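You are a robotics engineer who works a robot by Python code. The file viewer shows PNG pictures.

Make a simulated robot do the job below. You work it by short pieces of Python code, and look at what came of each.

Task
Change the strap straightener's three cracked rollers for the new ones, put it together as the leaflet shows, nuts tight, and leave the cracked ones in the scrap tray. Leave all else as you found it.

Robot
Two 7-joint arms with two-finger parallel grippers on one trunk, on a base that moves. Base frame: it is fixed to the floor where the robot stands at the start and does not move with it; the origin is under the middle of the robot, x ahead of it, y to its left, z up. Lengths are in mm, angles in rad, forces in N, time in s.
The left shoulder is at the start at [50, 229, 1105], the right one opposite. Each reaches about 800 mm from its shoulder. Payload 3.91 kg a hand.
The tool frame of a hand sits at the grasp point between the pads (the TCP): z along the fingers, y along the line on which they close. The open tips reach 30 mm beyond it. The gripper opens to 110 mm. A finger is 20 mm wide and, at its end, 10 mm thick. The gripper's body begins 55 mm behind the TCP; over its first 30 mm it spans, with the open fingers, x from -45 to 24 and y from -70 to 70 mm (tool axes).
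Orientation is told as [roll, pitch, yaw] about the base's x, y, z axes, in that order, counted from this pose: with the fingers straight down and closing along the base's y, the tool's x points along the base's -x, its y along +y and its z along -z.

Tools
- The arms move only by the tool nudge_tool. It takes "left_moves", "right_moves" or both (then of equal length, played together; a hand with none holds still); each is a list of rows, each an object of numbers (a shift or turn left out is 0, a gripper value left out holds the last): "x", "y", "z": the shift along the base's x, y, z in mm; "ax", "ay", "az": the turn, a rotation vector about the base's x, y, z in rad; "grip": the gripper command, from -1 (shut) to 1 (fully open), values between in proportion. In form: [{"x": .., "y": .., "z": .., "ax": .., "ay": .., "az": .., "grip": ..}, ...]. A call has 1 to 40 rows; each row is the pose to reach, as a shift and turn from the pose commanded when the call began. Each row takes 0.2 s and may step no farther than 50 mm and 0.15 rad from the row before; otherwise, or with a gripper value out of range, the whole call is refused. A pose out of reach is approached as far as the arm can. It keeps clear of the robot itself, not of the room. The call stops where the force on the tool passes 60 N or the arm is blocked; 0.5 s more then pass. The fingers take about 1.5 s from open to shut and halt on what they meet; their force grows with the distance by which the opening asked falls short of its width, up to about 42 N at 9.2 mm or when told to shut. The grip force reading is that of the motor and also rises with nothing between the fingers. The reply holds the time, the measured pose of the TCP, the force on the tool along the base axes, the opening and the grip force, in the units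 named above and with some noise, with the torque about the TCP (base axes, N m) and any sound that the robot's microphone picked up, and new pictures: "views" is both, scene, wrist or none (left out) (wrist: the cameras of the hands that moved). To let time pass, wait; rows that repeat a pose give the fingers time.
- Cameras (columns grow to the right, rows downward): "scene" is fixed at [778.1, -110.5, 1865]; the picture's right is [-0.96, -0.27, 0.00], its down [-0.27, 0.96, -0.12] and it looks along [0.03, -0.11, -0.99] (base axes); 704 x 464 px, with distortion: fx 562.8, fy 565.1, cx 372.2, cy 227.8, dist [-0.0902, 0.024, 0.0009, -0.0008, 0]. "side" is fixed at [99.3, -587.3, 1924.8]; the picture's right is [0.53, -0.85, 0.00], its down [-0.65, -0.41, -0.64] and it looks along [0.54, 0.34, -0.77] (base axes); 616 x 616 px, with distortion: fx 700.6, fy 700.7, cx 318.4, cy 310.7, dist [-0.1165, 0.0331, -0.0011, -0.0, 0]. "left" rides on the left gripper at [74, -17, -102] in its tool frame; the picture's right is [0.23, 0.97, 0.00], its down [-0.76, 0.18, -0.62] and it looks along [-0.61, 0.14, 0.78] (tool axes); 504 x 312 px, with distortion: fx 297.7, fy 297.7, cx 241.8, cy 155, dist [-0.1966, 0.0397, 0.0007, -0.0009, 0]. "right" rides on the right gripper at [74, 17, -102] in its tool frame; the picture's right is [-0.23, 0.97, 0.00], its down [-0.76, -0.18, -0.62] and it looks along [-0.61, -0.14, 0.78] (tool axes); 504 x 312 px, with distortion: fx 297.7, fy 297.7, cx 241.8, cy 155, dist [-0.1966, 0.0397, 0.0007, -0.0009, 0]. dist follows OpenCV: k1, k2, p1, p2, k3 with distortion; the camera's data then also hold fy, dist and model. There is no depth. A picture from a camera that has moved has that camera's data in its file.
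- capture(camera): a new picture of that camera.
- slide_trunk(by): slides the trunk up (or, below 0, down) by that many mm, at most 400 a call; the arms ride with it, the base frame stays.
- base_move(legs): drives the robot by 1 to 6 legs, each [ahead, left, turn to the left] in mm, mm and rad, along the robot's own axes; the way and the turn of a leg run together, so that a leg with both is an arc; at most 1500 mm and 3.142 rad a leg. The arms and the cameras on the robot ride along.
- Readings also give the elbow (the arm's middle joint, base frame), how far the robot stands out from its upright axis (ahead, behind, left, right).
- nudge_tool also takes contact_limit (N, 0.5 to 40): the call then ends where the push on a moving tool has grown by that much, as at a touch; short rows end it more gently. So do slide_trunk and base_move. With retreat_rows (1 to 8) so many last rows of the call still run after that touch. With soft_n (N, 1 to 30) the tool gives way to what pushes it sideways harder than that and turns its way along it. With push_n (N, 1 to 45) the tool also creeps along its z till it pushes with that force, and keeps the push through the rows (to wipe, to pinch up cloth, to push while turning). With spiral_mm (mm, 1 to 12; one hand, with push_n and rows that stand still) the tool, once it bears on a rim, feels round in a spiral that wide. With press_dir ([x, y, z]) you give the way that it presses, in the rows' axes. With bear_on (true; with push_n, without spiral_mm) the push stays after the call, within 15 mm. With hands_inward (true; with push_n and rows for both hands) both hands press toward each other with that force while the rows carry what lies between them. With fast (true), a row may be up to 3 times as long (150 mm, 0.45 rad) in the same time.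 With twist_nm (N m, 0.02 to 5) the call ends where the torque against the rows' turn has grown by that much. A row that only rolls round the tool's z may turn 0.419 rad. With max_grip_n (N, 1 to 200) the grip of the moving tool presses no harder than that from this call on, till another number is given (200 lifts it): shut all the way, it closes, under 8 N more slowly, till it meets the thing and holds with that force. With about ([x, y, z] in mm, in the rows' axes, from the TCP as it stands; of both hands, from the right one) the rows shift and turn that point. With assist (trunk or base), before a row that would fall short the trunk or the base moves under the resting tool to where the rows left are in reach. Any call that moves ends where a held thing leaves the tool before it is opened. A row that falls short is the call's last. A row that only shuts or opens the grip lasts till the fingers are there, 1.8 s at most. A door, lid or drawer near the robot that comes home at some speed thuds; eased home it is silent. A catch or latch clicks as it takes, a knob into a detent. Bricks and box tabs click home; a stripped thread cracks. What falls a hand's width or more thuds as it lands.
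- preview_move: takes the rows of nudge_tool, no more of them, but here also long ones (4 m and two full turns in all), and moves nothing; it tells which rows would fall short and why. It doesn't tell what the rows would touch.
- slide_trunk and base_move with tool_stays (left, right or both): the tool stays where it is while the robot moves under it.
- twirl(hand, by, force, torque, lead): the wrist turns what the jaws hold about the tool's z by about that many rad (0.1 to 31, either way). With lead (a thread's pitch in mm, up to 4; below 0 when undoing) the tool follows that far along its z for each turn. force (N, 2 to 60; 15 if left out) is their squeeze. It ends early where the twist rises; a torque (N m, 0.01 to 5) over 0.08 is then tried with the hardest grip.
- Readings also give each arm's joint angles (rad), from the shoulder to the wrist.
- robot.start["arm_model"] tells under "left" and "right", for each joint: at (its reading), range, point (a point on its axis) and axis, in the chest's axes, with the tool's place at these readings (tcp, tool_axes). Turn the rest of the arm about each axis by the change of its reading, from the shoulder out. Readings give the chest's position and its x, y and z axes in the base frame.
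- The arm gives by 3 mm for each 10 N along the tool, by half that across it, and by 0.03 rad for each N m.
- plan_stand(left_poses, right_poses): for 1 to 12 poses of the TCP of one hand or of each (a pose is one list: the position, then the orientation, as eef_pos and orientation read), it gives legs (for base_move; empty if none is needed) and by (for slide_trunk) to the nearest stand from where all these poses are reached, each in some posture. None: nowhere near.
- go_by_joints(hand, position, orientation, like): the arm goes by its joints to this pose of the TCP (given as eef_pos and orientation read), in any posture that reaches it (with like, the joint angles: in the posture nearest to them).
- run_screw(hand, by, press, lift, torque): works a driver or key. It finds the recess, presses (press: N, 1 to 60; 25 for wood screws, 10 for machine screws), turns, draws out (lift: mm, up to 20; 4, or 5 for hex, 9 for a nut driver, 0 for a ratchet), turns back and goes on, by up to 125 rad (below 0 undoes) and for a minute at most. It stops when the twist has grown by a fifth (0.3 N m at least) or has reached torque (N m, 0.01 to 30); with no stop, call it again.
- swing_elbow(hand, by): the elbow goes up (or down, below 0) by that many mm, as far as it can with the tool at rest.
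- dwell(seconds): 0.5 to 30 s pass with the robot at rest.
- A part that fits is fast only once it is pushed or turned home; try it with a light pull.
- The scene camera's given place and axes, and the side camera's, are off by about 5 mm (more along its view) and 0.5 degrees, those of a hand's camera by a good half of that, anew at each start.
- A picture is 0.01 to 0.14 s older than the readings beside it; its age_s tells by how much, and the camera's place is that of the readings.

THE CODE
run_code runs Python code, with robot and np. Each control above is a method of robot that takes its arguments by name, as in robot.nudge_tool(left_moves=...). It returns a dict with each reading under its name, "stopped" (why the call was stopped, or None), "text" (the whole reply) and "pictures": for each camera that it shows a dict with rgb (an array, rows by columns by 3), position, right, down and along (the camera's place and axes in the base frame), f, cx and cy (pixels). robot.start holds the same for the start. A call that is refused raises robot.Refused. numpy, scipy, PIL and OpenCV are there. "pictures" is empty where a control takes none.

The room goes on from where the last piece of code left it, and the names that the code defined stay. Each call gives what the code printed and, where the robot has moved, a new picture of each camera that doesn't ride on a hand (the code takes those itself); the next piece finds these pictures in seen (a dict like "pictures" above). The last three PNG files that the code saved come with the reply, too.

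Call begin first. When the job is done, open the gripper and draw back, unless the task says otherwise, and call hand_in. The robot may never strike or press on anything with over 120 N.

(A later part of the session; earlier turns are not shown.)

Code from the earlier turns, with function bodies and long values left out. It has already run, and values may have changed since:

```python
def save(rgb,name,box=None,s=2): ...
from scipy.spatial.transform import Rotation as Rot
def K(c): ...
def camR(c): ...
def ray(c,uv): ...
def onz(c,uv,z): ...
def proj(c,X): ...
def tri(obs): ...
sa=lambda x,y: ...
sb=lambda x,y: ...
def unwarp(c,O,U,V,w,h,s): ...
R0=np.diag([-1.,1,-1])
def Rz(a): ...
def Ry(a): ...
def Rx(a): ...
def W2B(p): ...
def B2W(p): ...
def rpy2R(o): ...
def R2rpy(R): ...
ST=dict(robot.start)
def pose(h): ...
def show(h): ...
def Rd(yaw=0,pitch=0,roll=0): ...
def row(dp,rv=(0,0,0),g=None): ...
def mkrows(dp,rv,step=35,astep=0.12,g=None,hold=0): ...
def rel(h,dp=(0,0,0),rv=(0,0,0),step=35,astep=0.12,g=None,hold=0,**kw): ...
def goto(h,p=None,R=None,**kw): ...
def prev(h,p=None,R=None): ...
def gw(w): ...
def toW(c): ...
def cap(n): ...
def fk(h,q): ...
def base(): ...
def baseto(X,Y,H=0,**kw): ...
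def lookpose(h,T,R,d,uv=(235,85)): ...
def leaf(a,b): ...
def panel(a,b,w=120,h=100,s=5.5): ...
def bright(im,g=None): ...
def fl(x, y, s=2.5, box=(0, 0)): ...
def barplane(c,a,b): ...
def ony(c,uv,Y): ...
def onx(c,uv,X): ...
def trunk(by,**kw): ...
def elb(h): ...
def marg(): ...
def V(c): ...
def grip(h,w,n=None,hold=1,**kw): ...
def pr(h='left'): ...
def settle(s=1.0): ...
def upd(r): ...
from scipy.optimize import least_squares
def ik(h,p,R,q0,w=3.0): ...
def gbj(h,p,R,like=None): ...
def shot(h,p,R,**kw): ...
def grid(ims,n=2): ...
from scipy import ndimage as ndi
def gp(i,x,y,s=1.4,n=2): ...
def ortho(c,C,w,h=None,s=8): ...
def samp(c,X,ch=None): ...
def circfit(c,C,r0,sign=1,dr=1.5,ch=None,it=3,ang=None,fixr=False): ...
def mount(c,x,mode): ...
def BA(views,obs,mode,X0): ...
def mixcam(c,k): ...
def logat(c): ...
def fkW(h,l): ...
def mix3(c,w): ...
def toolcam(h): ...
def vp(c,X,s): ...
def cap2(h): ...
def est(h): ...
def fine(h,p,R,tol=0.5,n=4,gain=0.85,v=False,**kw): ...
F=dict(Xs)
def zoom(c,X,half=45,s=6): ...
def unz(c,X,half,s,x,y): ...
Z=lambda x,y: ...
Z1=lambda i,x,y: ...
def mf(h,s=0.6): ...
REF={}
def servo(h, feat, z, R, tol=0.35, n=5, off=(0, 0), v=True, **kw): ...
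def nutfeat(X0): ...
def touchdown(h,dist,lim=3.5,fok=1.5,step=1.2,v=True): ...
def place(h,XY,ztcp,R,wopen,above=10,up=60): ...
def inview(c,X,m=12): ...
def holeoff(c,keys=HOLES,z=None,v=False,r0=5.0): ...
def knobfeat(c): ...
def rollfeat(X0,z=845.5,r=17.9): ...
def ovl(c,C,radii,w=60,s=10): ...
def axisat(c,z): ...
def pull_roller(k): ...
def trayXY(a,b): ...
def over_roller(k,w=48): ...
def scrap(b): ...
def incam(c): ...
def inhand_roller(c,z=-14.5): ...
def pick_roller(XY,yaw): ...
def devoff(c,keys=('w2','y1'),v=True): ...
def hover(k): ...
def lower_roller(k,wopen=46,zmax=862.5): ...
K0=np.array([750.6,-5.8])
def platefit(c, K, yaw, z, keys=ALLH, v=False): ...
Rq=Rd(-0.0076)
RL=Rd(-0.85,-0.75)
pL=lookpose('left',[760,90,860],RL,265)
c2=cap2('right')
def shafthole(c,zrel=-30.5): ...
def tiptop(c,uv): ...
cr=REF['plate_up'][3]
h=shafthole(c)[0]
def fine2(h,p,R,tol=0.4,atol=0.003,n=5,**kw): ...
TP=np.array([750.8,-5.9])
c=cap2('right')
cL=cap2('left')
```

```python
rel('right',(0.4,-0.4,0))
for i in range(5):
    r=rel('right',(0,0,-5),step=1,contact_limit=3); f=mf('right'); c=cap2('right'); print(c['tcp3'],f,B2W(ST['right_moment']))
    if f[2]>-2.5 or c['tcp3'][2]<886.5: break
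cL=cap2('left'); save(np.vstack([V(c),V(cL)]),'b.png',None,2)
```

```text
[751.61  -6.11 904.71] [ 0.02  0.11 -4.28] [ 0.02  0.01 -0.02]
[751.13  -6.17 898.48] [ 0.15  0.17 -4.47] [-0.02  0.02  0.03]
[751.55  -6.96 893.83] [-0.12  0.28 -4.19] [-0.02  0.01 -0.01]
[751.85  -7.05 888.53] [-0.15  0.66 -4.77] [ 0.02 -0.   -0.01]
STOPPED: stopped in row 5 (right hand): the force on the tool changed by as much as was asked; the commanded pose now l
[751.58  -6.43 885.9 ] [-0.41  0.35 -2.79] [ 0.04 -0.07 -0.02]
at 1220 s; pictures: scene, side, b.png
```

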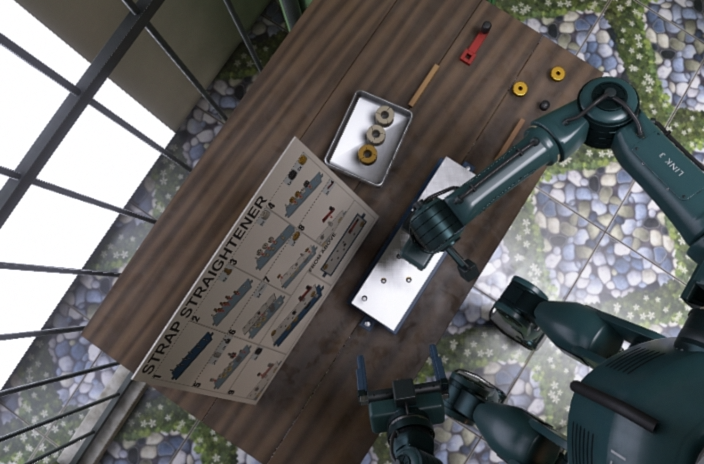

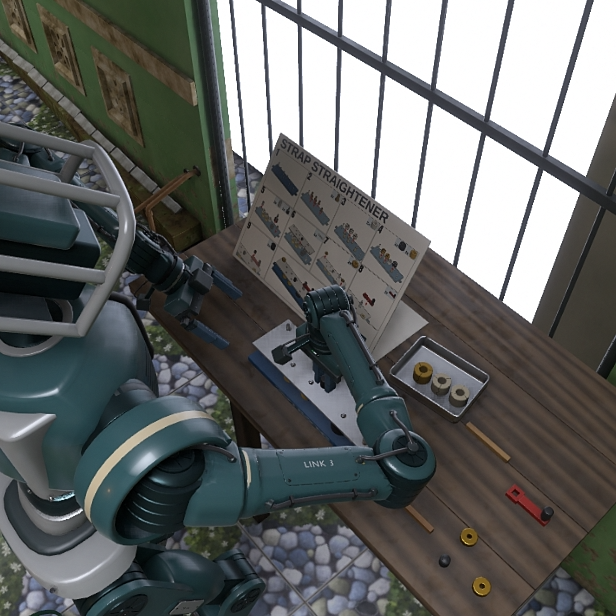

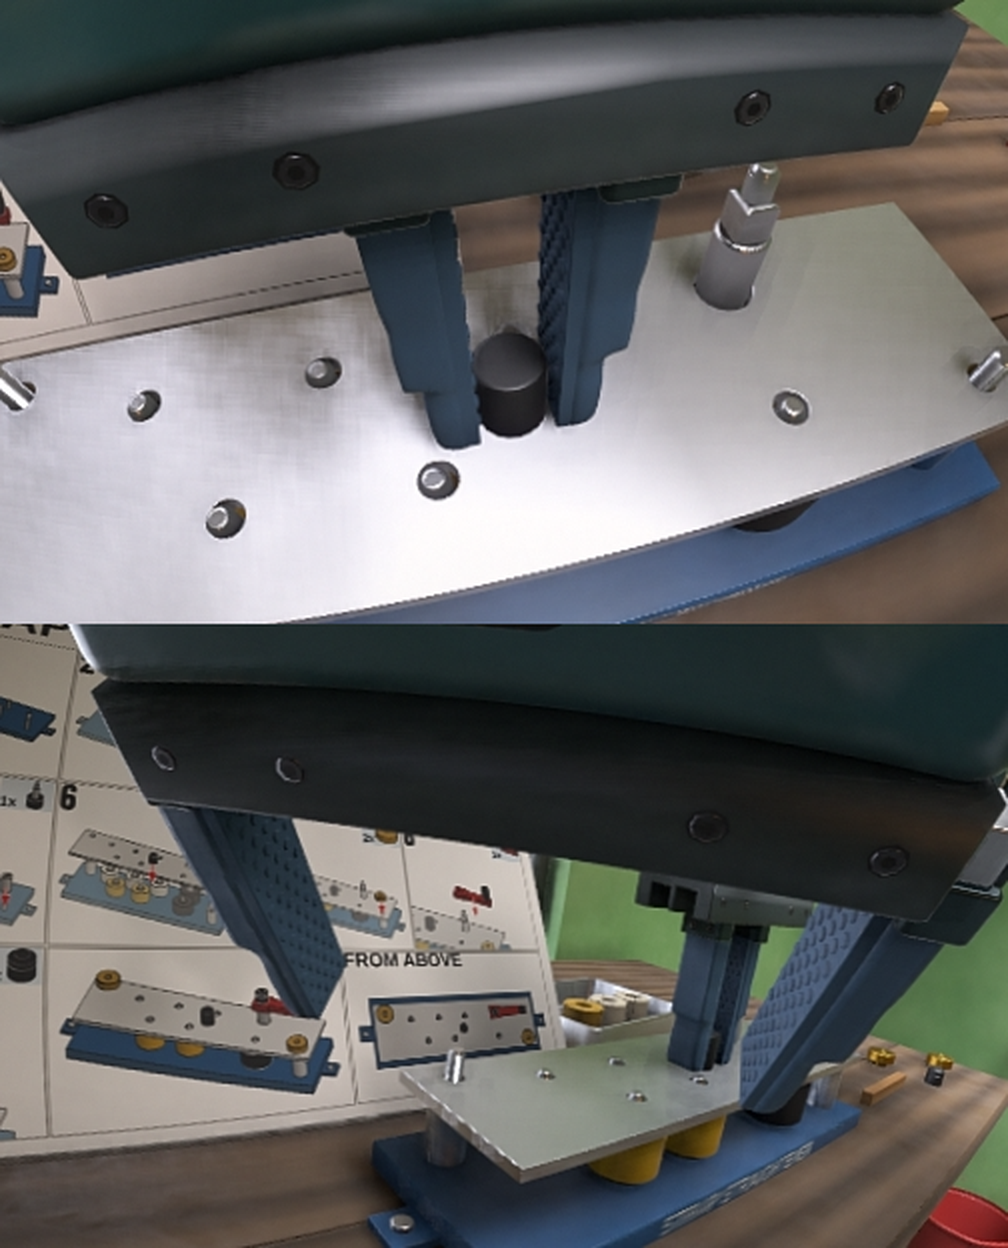

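```python
rel('right',(-0.6,0.4,0))
for i in range(4):
    rel('right',(0,0,-0.8)); f=mf('right'); print(f,est('right')[0])
    if f[2]>2: break
rel('right',(0,0,0.8)); grip('right',36); settle(0.6); c=cap2('right')
rel('right',(0,0,25),step=6); settle(0.6); c2=cap2('right'); print(platefit(c2,K0,0,855.6))
save(np.vstack([V(REF['plate_open']),V(c)]),'a.png',None,2)
p=pose('right')[0]; goto('right',[p[0],p[1],955]); goto('right',[748,-300,940],Rd(0),g=gw(48)); goto('right',[748,-371,868],Rd(0)); settle(); cA=cap2('right')
print(circfit(cA,[748,-371,816],4.1,1,2.5)); save(ovl(cA,[748,-371,816],[4,14.6],50,14),'b.png',None,1)
```

```text
[ 0.38  0.66 -2.89] [750.71  -6.   886.18]
[-0.07 -0.12 -0.32] [750.82  -6.17 886.12]
[ 0.01 -0.49  2.8 ] [750.77  -6.12 886.16]
(array([750.97,  -4.78]), np.float64(0.0010282895254374869), np.float64(1.0055765598720785), 5)
(array([ 748.49, -370.29,  816.  ]), np.float64(4.3298383886077305), np.float64(0.08695100107505234))
at 1233 s; pictures: scene, side, a.png, b.png
```

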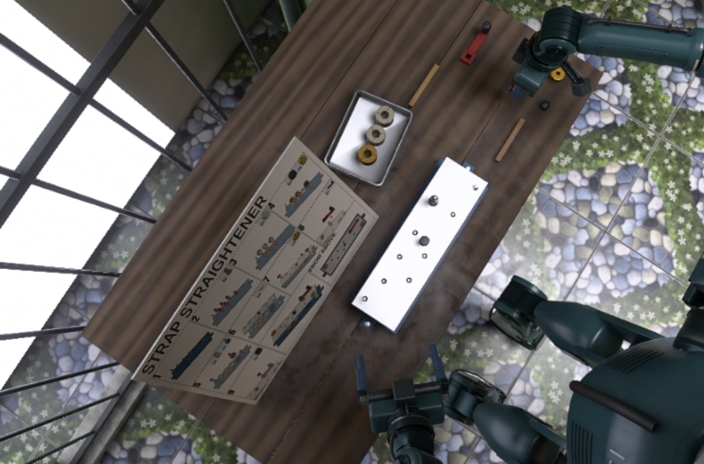

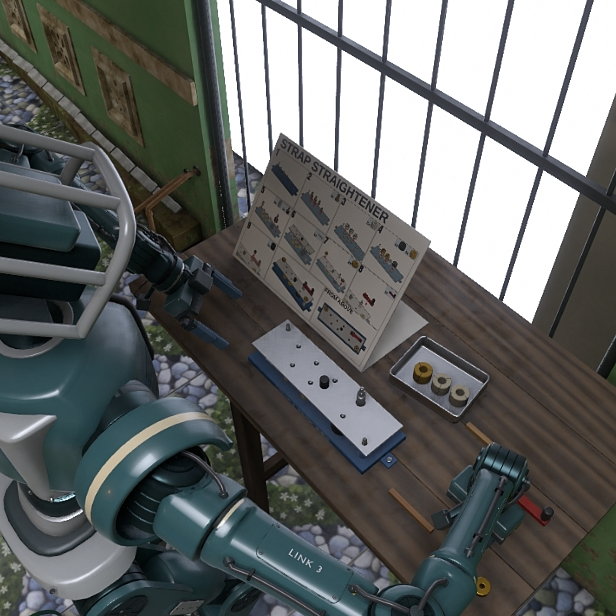

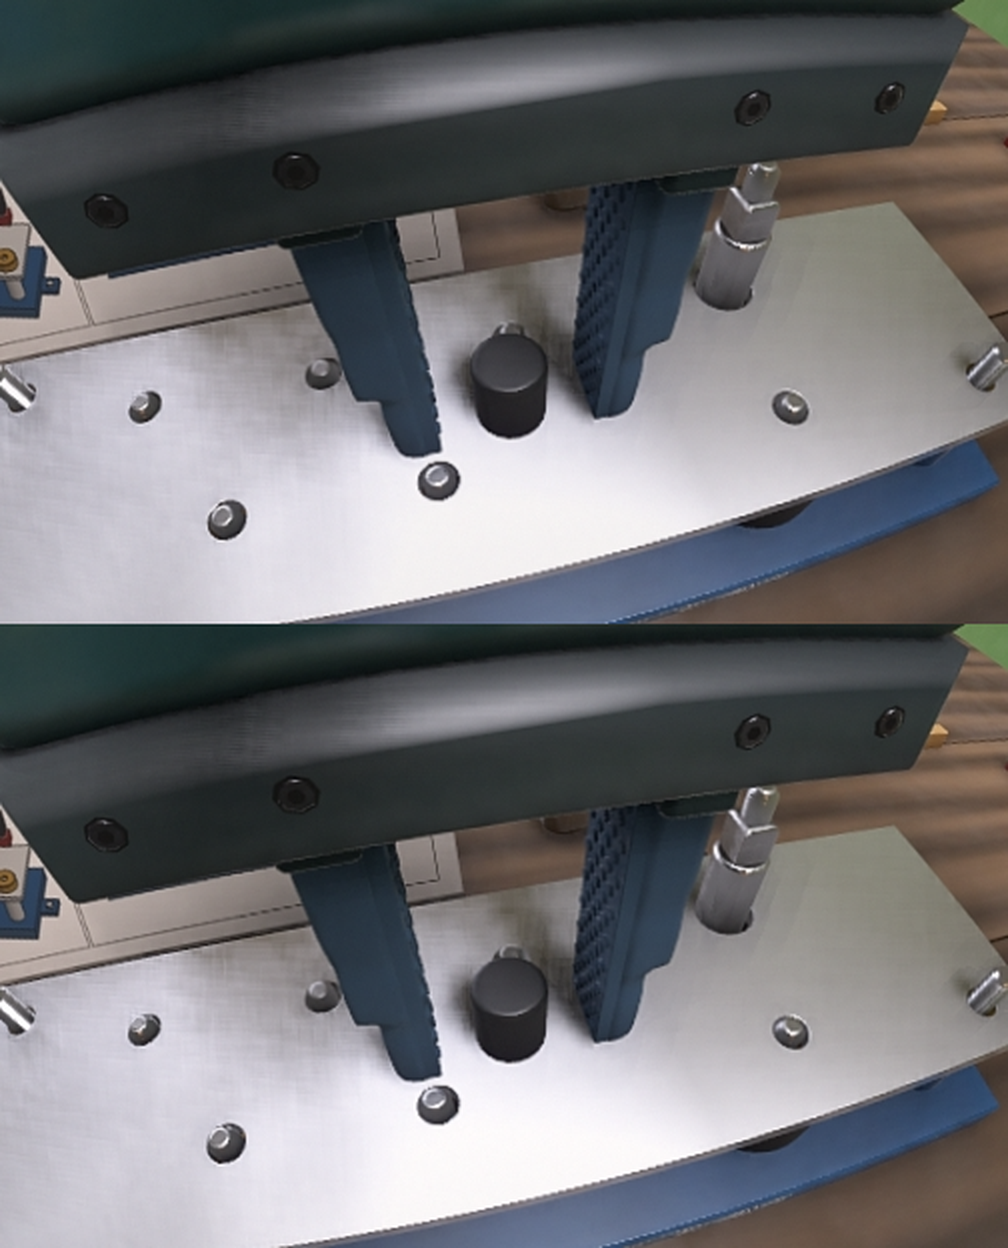

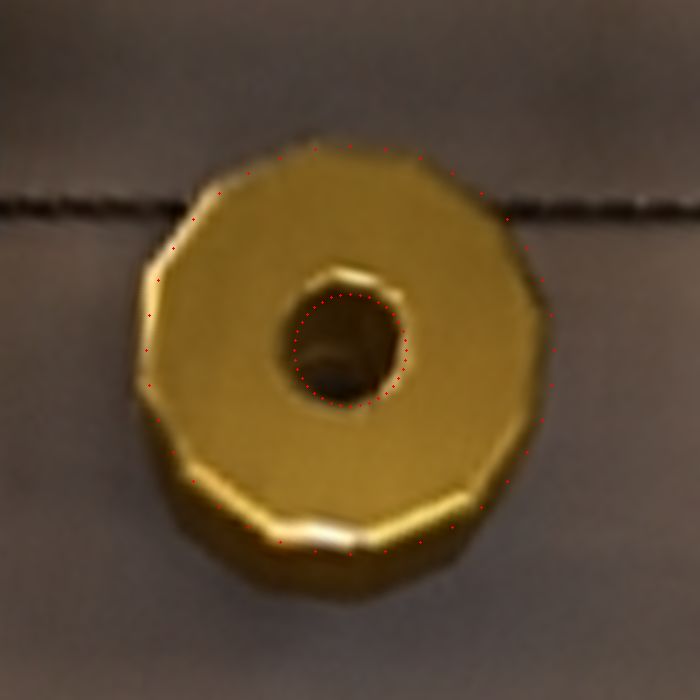

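```python
def nutfeat2(XY,z=816): return lambda c:circfit(c,[XY[0],XY[1],z],4.3,1,1.5)[0]
def pick_nut(XY,yaw):
    R=Rd(yaw); goto('right',[XY[0],XY[1],850],R,step=8); settle(0.6)
    r=rel('right',(0,0,834.8-pose('right')[0][2]),step=3,contact_limit=5)
    c=servo('right',nutfeat2(XY),834.3,R,tol=0.3,n=5); print(c['tcp3'])
    grip('right',0,30); print(mf('right'),ST['right_gripper_width'])
    rel('right',(0,0,40),step=10); settle(0.6); c=cap2('right'); ci=incam(c)
    print('in hand',circfit(ci,[0,0,-18.3],4.3,1,1.5),'ref',circfit(incam(REF['nutR']),[0,0,-18.3],4.3,1,1.5,(1,0,-1))); return c
c=pick_nut([748.5,-370.3],-0.084)
RL=Rd(-0.9,-0.7); pL=lookpose('left',[722.5,-141.3,875],RL,300); print(pL); prev('left',pL,RL)
goto('left',[650,120,1000],RL); goto('left',pL,RL)
goto('right',[740,-300,930],Rd(0)); goto('right',[722.5,-170,935],Rd(0)); settle(); cA=cap2('right')
save(np.hstack([ovl(incam(c),[0,0,-18.3],[4,14.6],50,12),ovl(cA,[722.5,-141.3,869],[3,4],50,12)]),'b.png',None,1)
```

```text
err [ 1.85 -2.12 -3.06] [ 5.09 -0.57  1.51]
  err [ 0.56 -0.38  0.41] [ 5.19 -0.81  1.93]
  err [-0.68 -0.3  -1.07] [-1.19  1.48  3.44]
  err [0.56 0.33 0.15] [-2.09  2.73  2.84]
  err [ 0.75  0.31 -0.18] [-1.21  2.55 -6.6 ]
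  err [0.43 0.07 0.18] [ 0.98 -3.19 -2.91]
[ 748.66 -370.74  834.12]
[-0.11  0.14  0.04] 28.1
in hand (array([  0.59,   0.11, -18.3 ]), np.float64(4.2751522435810045), np.float64(0.05779406243258418)) ref (array([  0.46,   0.36, -18.3 ]), np.float64(4.094813666155574), np.float64(0.06349833419394721))
[625.81 -27.34 970.63]
every row is in reach
at 1252 s; pictures: scene, side, b.png
```

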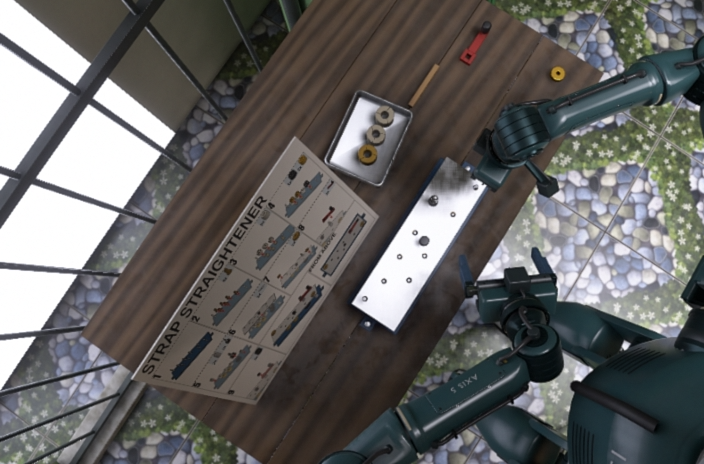

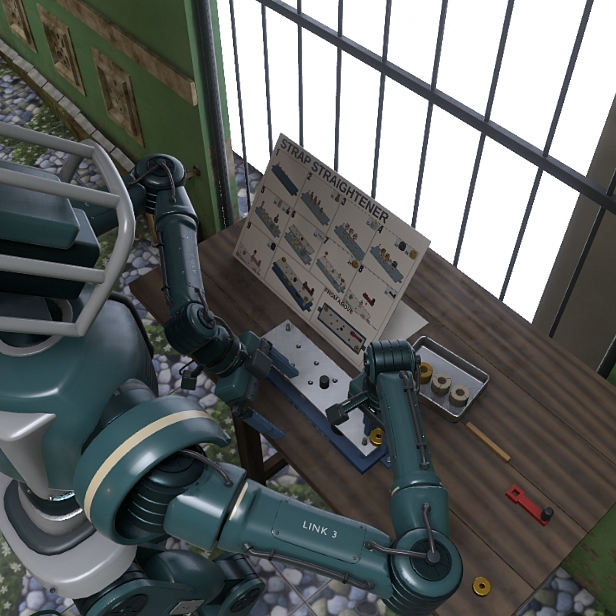

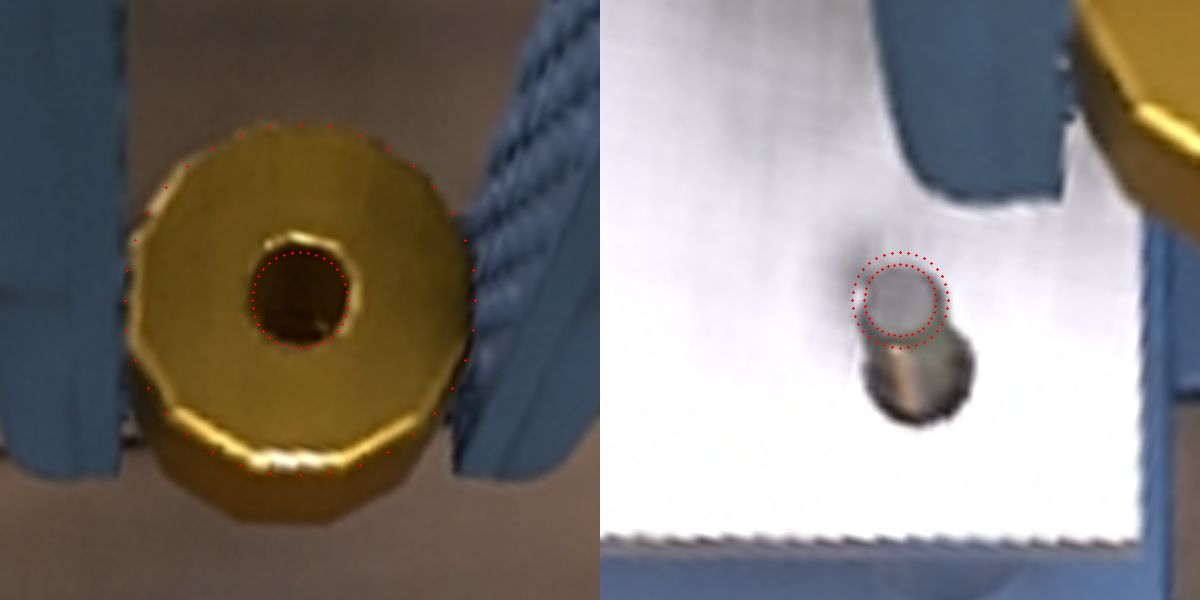

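```python
bkA=circfit(cA,F['bk'],5,1,1.8); stA=circfit(cA,[722.5,-141.3,869],2.9,0,1.0); print(bkA,stA)
dS=np.array([722.5,-141.4])-bkA[0][:2]; print(dS,F['sR'][:2]-F['bk'][:2])
def studR(c): return circfit(c,F['bk'],5,1,1.8)[0][:2]+dS
goto('right',[722,-141.4,908],Rd(0),step=8)
c=servo('right',studR,905,Rd(0),tol=0.3,n=5,off=(-0.5,-0.1)); print(c['tcp3'])
ok=touchdown('right',16,lim=3,fok=1.5,step=0.8); c=cap2('right'); print(ok,c['tcp3'],studR(c))
cL=cap2('left'); save(np.hstack([zoom(cL,[722.5,-141.3,868],30,10),zoom(c,[722.5,-141.3,868],50,6)]),'a.png',None,1)
```

```text
(array([730.74, -77.02, 855.4 ]), np.float64(4.92477469753271), np.float64(0.08966103194639113)) (array([ 722.15, -141.51,  869.  ]), np.float64(3.50377368480291), np.float64(0.1678698524066024))
[ -8.24 -64.38] [ -8.87 -64.92]
  err [ 0.91 -2.53 -3.32] [6.28 1.08 6.26]
  err [ 0.45  0.01 -0.92] [-1.73 -2.5   6.34]
  err [ 0.82  0.22 -1.37] [-6.75  5.35 -3.43]
  err [-0.61 -0.55  0.98] [ 5.18  1.92 -2.5 ]
  err [ 0.4  -0.12  0.41] [2.21 0.07 2.07]
  err [-0.11  0.8   0.47] [ 1.88 -0.16  1.06]
[ 722.62 -142.39  904.53]
STOPPED: stopped in row 19 (right hand): the force on the tool changed by as much as was asked; the commanded pose now 
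touch [ 721.95 -141.93  892.7 ] [-0.51 -0.38  2.27]
True [ 722.68 -141.51  892.13] [ 722.55 -141.41]
at 1267 s; pictures: scene, side, a.png
```

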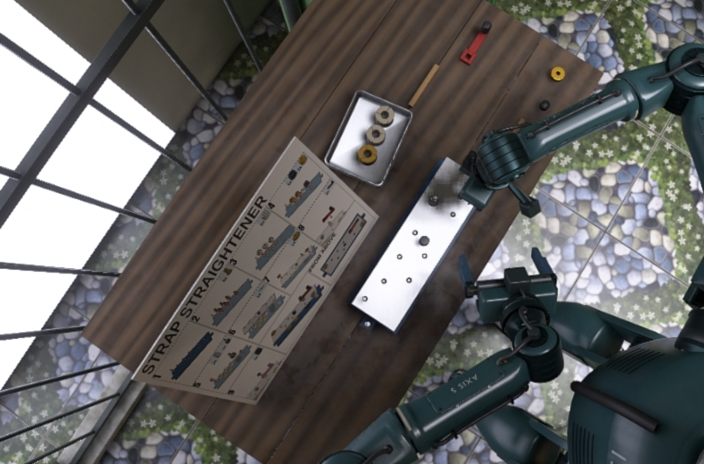

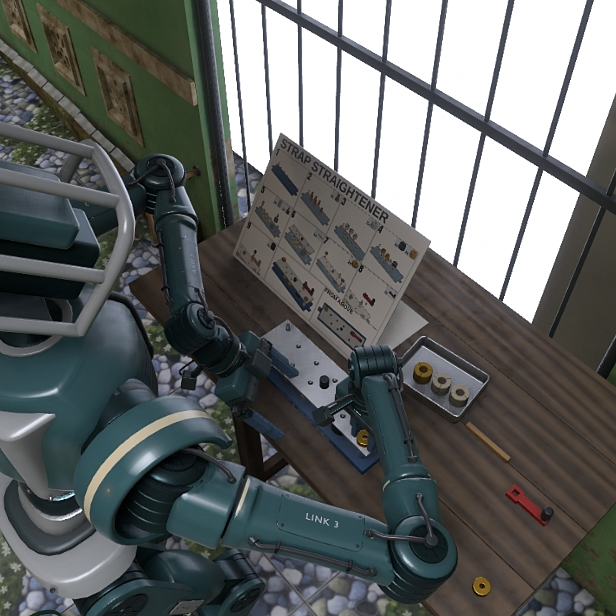

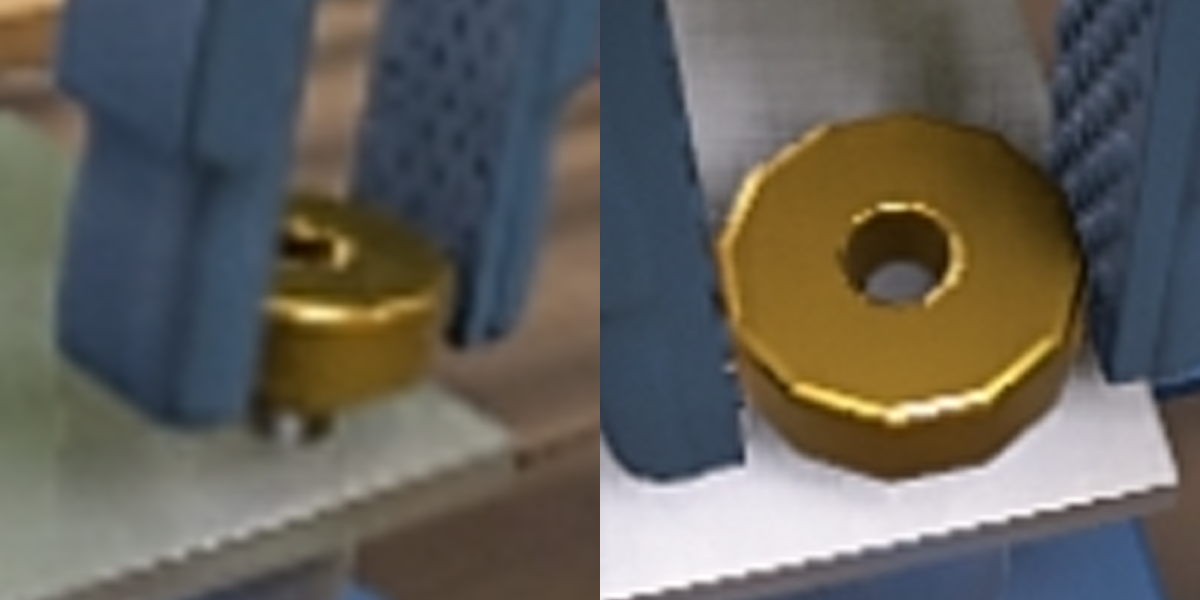

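```python
r=rel('right',(0,0,-0.4),(0,0,-1.3),astep=0.1,twist_nm=0.3); f=mf('right'); print(f,B2W(ST['right_moment']),est('right')[0]); show('right')
rel('right',(0,0,2.0),step=0.5,contact_limit=5); f=mf('right'); print('pull',f,est('right')[0])
```

```text
[ 0.15 -0.08  3.23] [ 0.   -0.01  0.03] [ 723.15 -142.07  892.45]
right W [ 721.85 -141.96  892.4 ] rpy [0.004, -0.002, -1.301] F [0.92 0.07 3.6 ] M [ 0.   -0.01  0.03] w 28.1 gf 25.1 q [ 1.    0.92 -1.24  1.98  1.2  -1.58  2.3 ] t 1270.1
pull [ 0.56  0.59 -2.34] [ 723.26 -141.92  892.7 ]
at 1272 s; pictures: scene, side
```

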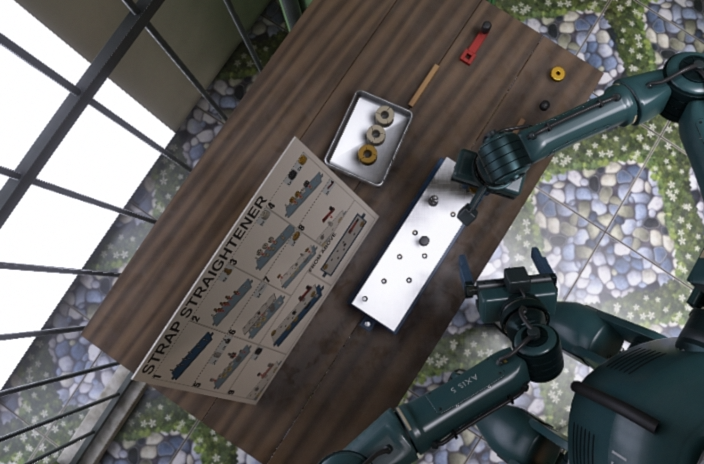

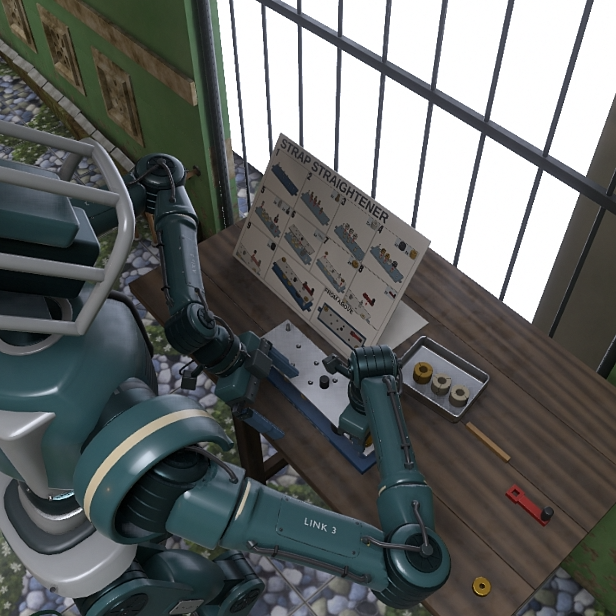

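```python
rel('right',(0,0,-0.9)); print(mf('right'))
r=upd(robot.twirl(hand='right',by=16,force=20,lead=1.25)); show('right'); print(elb('right'))
settle(); c=cap2('right'); cL=cap2('left'); print(c['tcp3'])
save(np.hstack([zoom(cL,[722.5,-141.3,868],30,10),ovl(c,[722.5,-141.3,871],[4,14.6],50,12)]),'a.png',None,1)
```

```text
[-0.26 -0.26 -0.58]
  >> fingers rolled: 16.005
  >> strokes: 6
right W [ 722.68 -141.6   889.5 ] rpy [-0.004, -0.009, -1.599] F [0.38 0.12 0.6 ] M [ 0.03 -0.    0.01] w 44.3 gf 0.0 q [ 0.48  0.6  -0.54  1.97  0.81 -2.    2.33] t 1329.5
[ 505.5  -320.39  968.9 ]
[ 722.64 -141.73  889.25]
at 1331 s; pictures: scene, side, a.png
```

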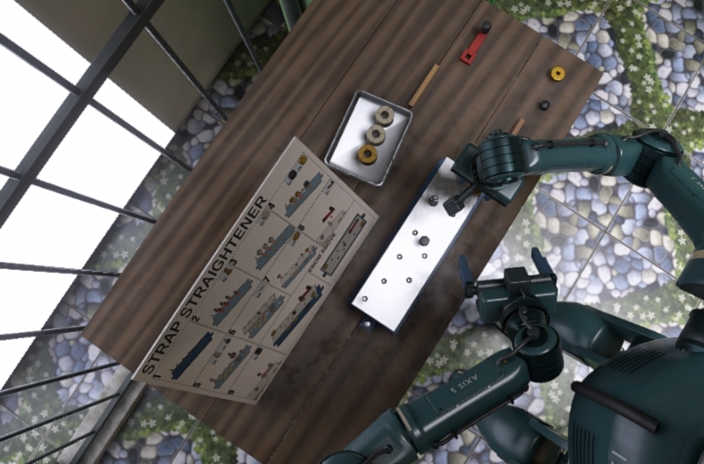

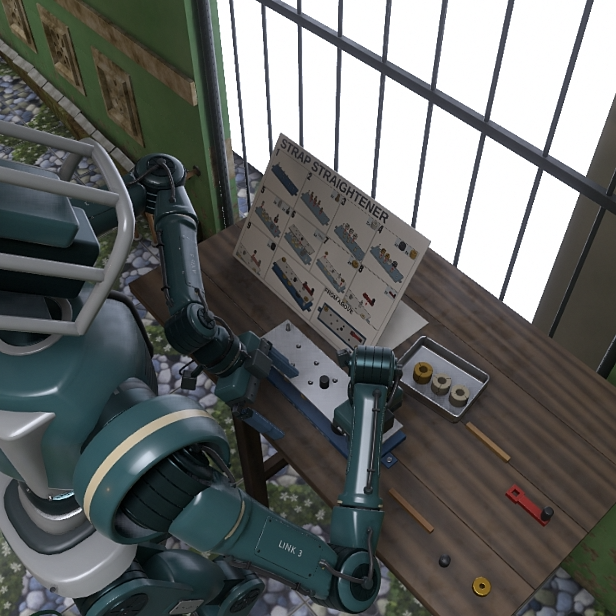

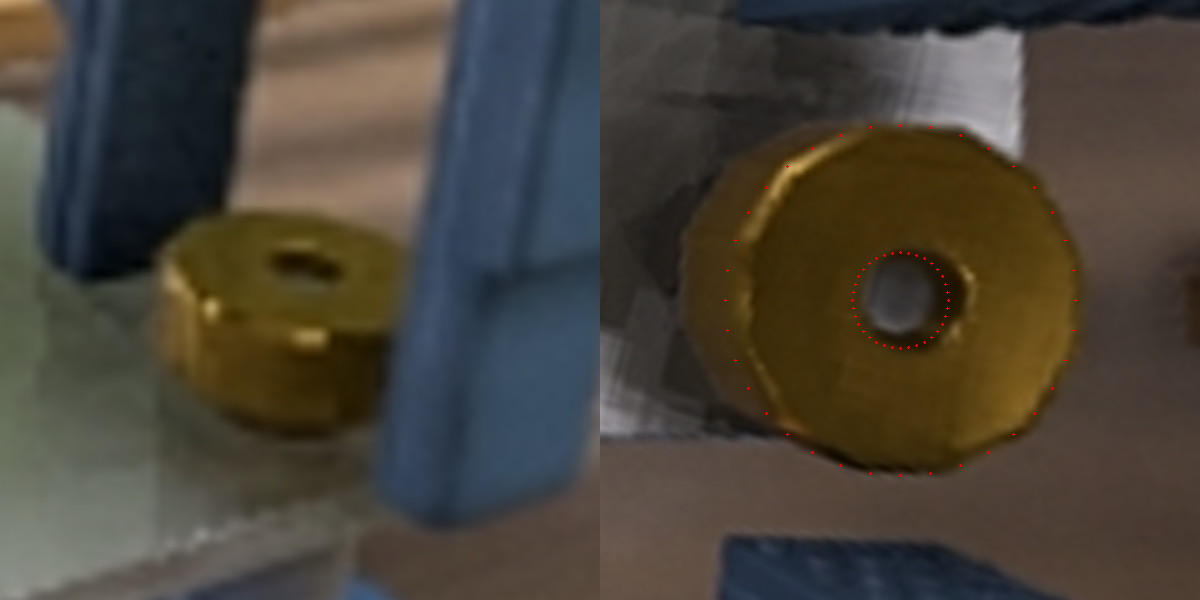

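```python
rel('right',(0,0,0)); upd(robot.swing_elbow(hand='right',by=170)); print(elb('right')); show('right')
def yawof(h='right'): return R2rpy(pose(h)[1])[2]
def nutang(c,C,z):
    # yaw (mod 30 deg) of a flat's normal, from the rim's radius against angle
    th=np.linspace(0,2*np.pi,240,endpoint=False); D=np.c_[np.cos(th),np.sin(th),0*th]; rs=np.linspace(13,15.8,57)
    g=samp(c,np.array([C[0],C[1],z])+rs[None,:,None]*D[:,None,:],(1,0.3,-1.3))
    d=-ndi.gaussian_filter1d(g,2.5,axis=1,order=1,mode='nearest'); r=rs[d.argmax(1)]; w=np.clip(d.max(1),0,None)
    v=(np.array([C[0],C[1],z])-c['position'])[:2]; v/=np.linalg.norm(v); w=w*(D[:,:2]@v>0.2)
    A=np.c_[np.ones_like(th),np.cos(th),np.sin(th),np.cos(12*th),np.sin(12*th)]
    x=least_squares(lambda x:np.sqrt(w/w.max())*(A@x-r),[14.4,0,0,0,0],loss='soft_l1',f_scale=.1).x
    return np.arctan2(x[4],x[3])/12,np.hypot(x[3],x[4])   # angle of a vertex
def stroke(XY,ztop,back=8,tw=0.15,force=30):
    y=yawof(); y1=y+back*np.pi/6
    rel('right',(0,0,0),(0,0,back*np.pi/6),astep=0.14)
    R=Rd(y1); c=servo('right',lambda c:circfit(c,[XY[0],XY[1],ztop],4.2,1,1.5,(1,0,-1))[0],ztop+18.3,R,tol=0.45,n=3,v=False)
    print('centred',c['tcp3'],circfit(c,[XY[0],XY[1],ztop],4.2,1,1.5,(1,0,-1)),'vertex',nutang(c,axisat(c,ztop),ztop),'hand',(yawof()+np.pi/12+np.pi/12)%(np.pi/6)-np.pi/12)
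    grip('right',0,force); print(mf('right'),ST['right_gripper_width'])
    a=back*np.pi/6; y0=yawof()
    r=rel('right',(0,0,-a*1.25/2/np.pi),(0,0,-a),astep=0.11,twist_nm=tw); f=mf('right'); turned=(y0-yawof())%(2*np.pi)
    print('turned',turned,f,B2W(ST['right_moment'])); show('right'); return r.get('stopped'),turned
st,t=stroke([722.6,-141.4],871.5)
```

```text
[ 563.91 -384.82 1140.5 ]
right W [ 722.81 -141.67  889.7 ] rpy [-0.004, -0.009, -1.599] F [0.07 0.44 0.6 ] M [ 0.03 -0.   -0.01] w 44.3 gf 0.1 q [ 1.32  0.94 -1.64  1.97  1.33 -1.39  2.67] t 1332.8
centred [ 723.72 -142.06  890.3 ] (array([ 723.  , -142.09,  871.5 ]), np.float64(4.360258751250292), np.float64(0.06383908023617932)) vertex (np.float64(0.24939154400191144), np.float64(0.19427208197550425)) hand 0.23580550980765574
[ 0.23 -0.34  0.16] 28.2
turned 4.186 [-0.2   0.32  0.09] [-0.03 -0.02 -0.04]
right W [ 721.81 -140.82  887.8 ] rpy [0.001, 0.0, -1.596] F [ 0.79  0.14 -0.3 ] M [-0.03 -0.02 -0.04] w 28.2 gf 24.4 q [ 1.33  0.94 -1.65  1.98  1.33 -1.38  2.66] t 1353.7
at 1354 s; pictures: scene, side
```

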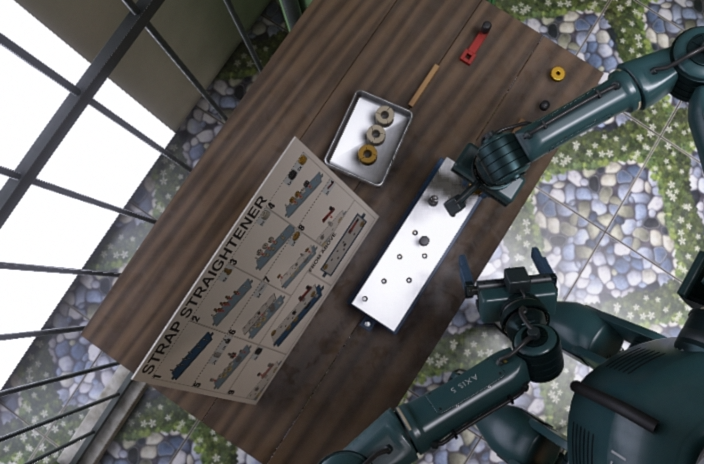

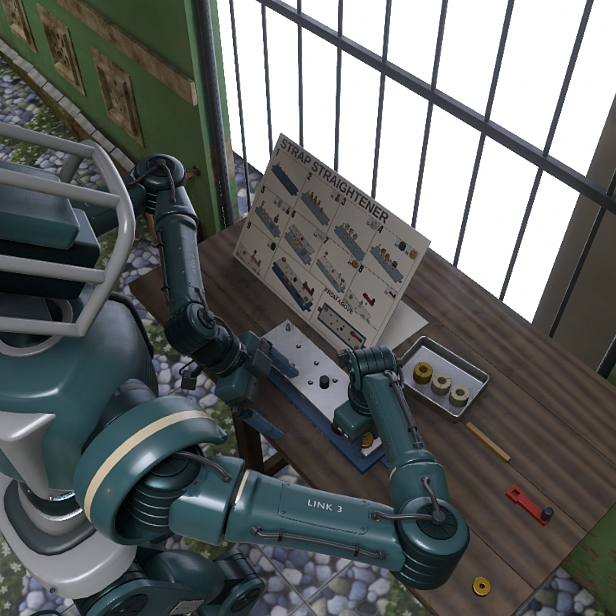

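```python
grip('right',42)
st,t=stroke([722.6,-141.4],870.6)
c=cap2('right'); save(np.hstack([V(REF['nutR'])[140:240,205:305],V(c)[140:240,205:305]]),'a.png',None,6)
```

```text
centred [ 722.51 -140.84  889.88] (array([ 721.81, -140.7 ,  870.6 ]), np.float64(4.356438685001887), np.float64(0.06273475095581942)) vertex (np.float64(0.25323553186678927), np.float64(0.20657854747368257)) hand 0.2328055098076552
[ 1.09 -2.86 -0.08] 28.1
STOPPED: stopped in row 39 (right hand): the torque grew by the amount asked; the commanded pose is now the measured on
turned 4.112 [-0.5   0.41  0.02] [ 0.   -0.01 -0.05]
right W [ 722.73 -142.11  888.7 ] rpy [-0.003, 0.01, -1.523] F [ 0.12 -0.07 -0.3 ] M [ 0.   -0.01 -0.05] w 28.1 gf 26.8 q [ 1.29  0.94 -1.62  1.97  1.32 -1.37  2.58] t 1378.7
at 1379 s; pictures: scene, side, a.png
```

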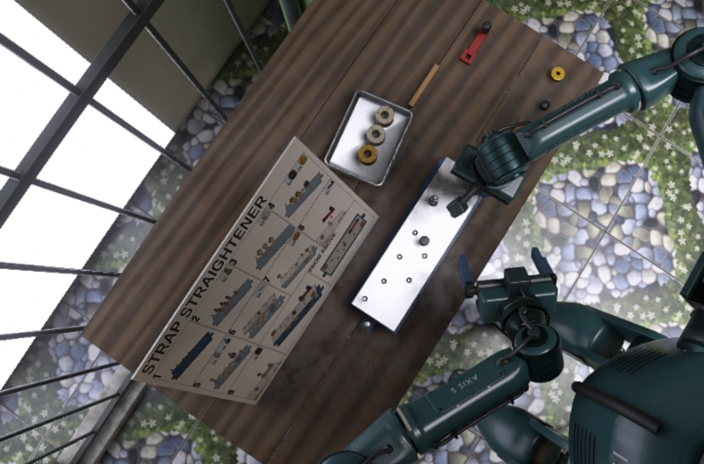

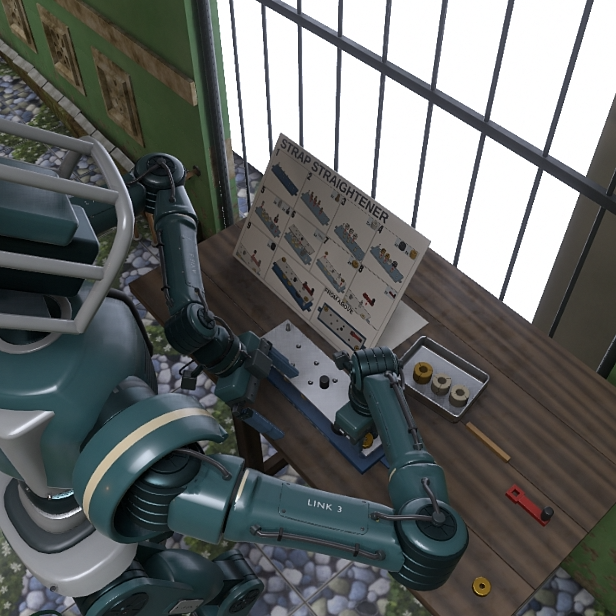

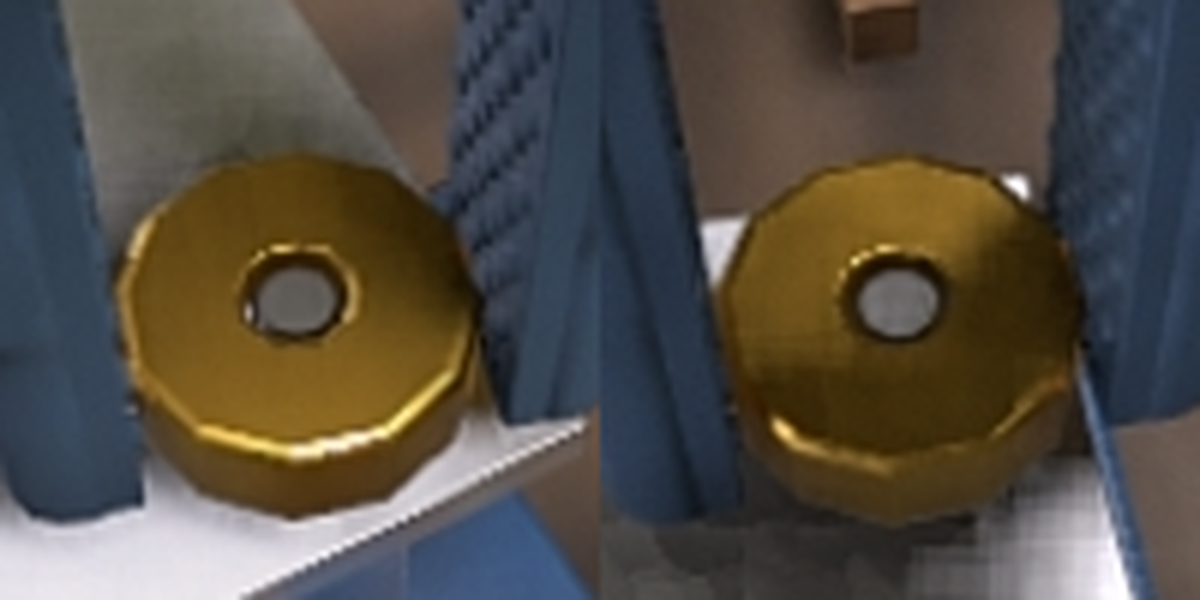

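```python
def mom(h='right',n=4):
    m=[]
    for i in range(n): settle(0.5); m.append(B2W(ST[h+'_moment']))
    return np.mean(m,0)
def tighten(XY,back=3,tmax=0.45,step=0.03,nmax=14):
    grip('right',42); y1=yawof()+back*np.pi/6
    rel('right',(0,0,0),(0,0,back*np.pi/6),astep=0.14)
    c=servo('right',lambda c:circfit(c,[XY[0],XY[1],870],4.2,1,1.5,(1,0,-1))[0],888.3,Rd(y1),tol=0.4,n=4,v=False)
    print('vertex',nutang(c,axisat(c,870),870),c['tcp3'])
    grip('right',0,200); print(mf('right'),ST['right_gripper_width'],mom()); y0=yawof()
    for i in range(nmax):
        r=rel('right',(0,0,0),(0,0,-step),astep=step/2,twist_nm=0.5); m=mom(n=2); print(round(y0-yawof(),3),m,B2W(ST['right_mean force']),ST['right_gripper_width'])
        if m[2]>tmax or r.get('stopped'): break
tighten([722.6,-141.4],tmax=0.35)
```

```text
vertex (np.float64(-0.20693033806857564), np.float64(0.18079553807197882)) [ 723.19 -141.41  888.25]
[ 0.89 -1.56  0.2 ] 28.2 [ 0.05  0.01 -0.03]
0.032 [-0.    0.01  0.08] [-0.02 -0.15 -0.05] 28.2
0.06 [-0.01  0.02  0.1 ] [0.18 0.07 0.58] 28.2
0.09 [-0.01 -0.01  0.07] [-0.16 -0.31  0.16] 28.2
0.12 [-0.01  0.    0.06] [0.04 0.   0.03] 28.2
0.149 [ 0.01 -0.02  0.08] [ 0.42 -0.12  0.44] 28.2
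0.18 [ 0.02 -0.    0.11] [ 0.2  -0.34  0.08] 28.2
0.212 [0.02 0.01 0.1 ] [-0.    0.01 -0.02] 28.2
0.235 [-0.01 -0.01  0.09] [ 0.4  -0.04  0.01] 28.2
0.273 [ 0.07 -0.02  0.08] [ 1.61 -2.4   0.55] 28.2
0.301 [ 0.02 -0.01  0.08] [0.52 0.28 0.06] 28.2
0.327 [0.02 0.02 0.07] [ 0.05 -0.29  0.52] 28.2
0.36 [0.  0.  0.1] [ 0.07 -0.31  0.29] 28.2
0.39 [0.   0.01 0.08] [ 0.06  0.03 -0.5 ] 28.2
0.419 [0.01 0.03 0.09] [ 0.45 -0.12  0.22] 28.2
at 1413 s; pictures: scene, side
```

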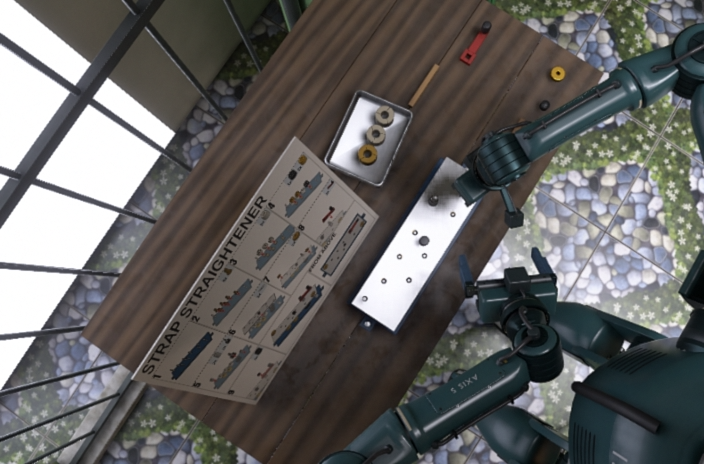

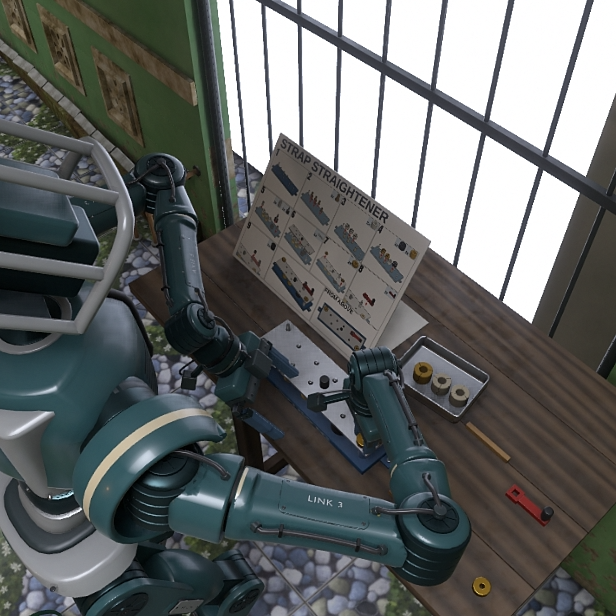

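```python
c=cap2('right'); print(nutang(c,axisat(c,870),870),yawof(),ST['right_joint angles'][-1])
y0=yawof()
for i in range(12):
    r=rel('right',(0,0,-0.02),(0,0,-0.1),astep=0.025,twist_nm=0.3); m=mom(n=2); print(round(y0-yawof(),3),m,B2W(ST['right_mean force']),ST['right_gripper_width'])
    if m[2]>0.3 or r.get('stopped'): break
c=cap2('right'); print(nutang(c,axisat(c,870),870),yawof()); cL=cap2('left')
save(np.hstack([V(REF['nutR'])[140:240,205:305],V(c)[140:240,205:305]]),'a.png',None,6)
```

```text
(np.float64(-0.1577546401429027), np.float64(0.1721604478697413)) -0.3710000000000001 1.44
0.099 [ 0.   -0.01  0.12] [0.24 0.47 0.21] 28.2
0.198 [0.   0.   0.11] [ 0.03  0.02 -0.36] 28.2
0.3 [-0.   -0.02  0.11] [ 0.27 -0.16 -0.13] 28.2
0.401 [ 0.   -0.01  0.1 ] [0.16 0.15 0.35] 28.2
0.5 [-0.03 -0.02  0.12] [ 0.23 -0.21  0.24] 28.2
0.6 [0.03 0.03 0.12] [ 0.43 -0.18  0.11] 28.2
0.699 [-0.   -0.    0.14] [ 0.16 -0.1   0.32] 28.2
0.804 [0.02 0.01 0.09] [ 0.14  0.24 -0.02] 28.2
STOPPED: stopped in row 3 (right hand): the torque grew by the amount asked; the commanded pose is now the measured one
0.824 [-0.01  0.   -0.06] [-0.05  0.15 -0.27] 28.2
(np.float64(0.14040223195979018), np.float64(0.21417319844978897)) -1.1949999999999998
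at 1435 s; pictures: scene, side, a.png
```

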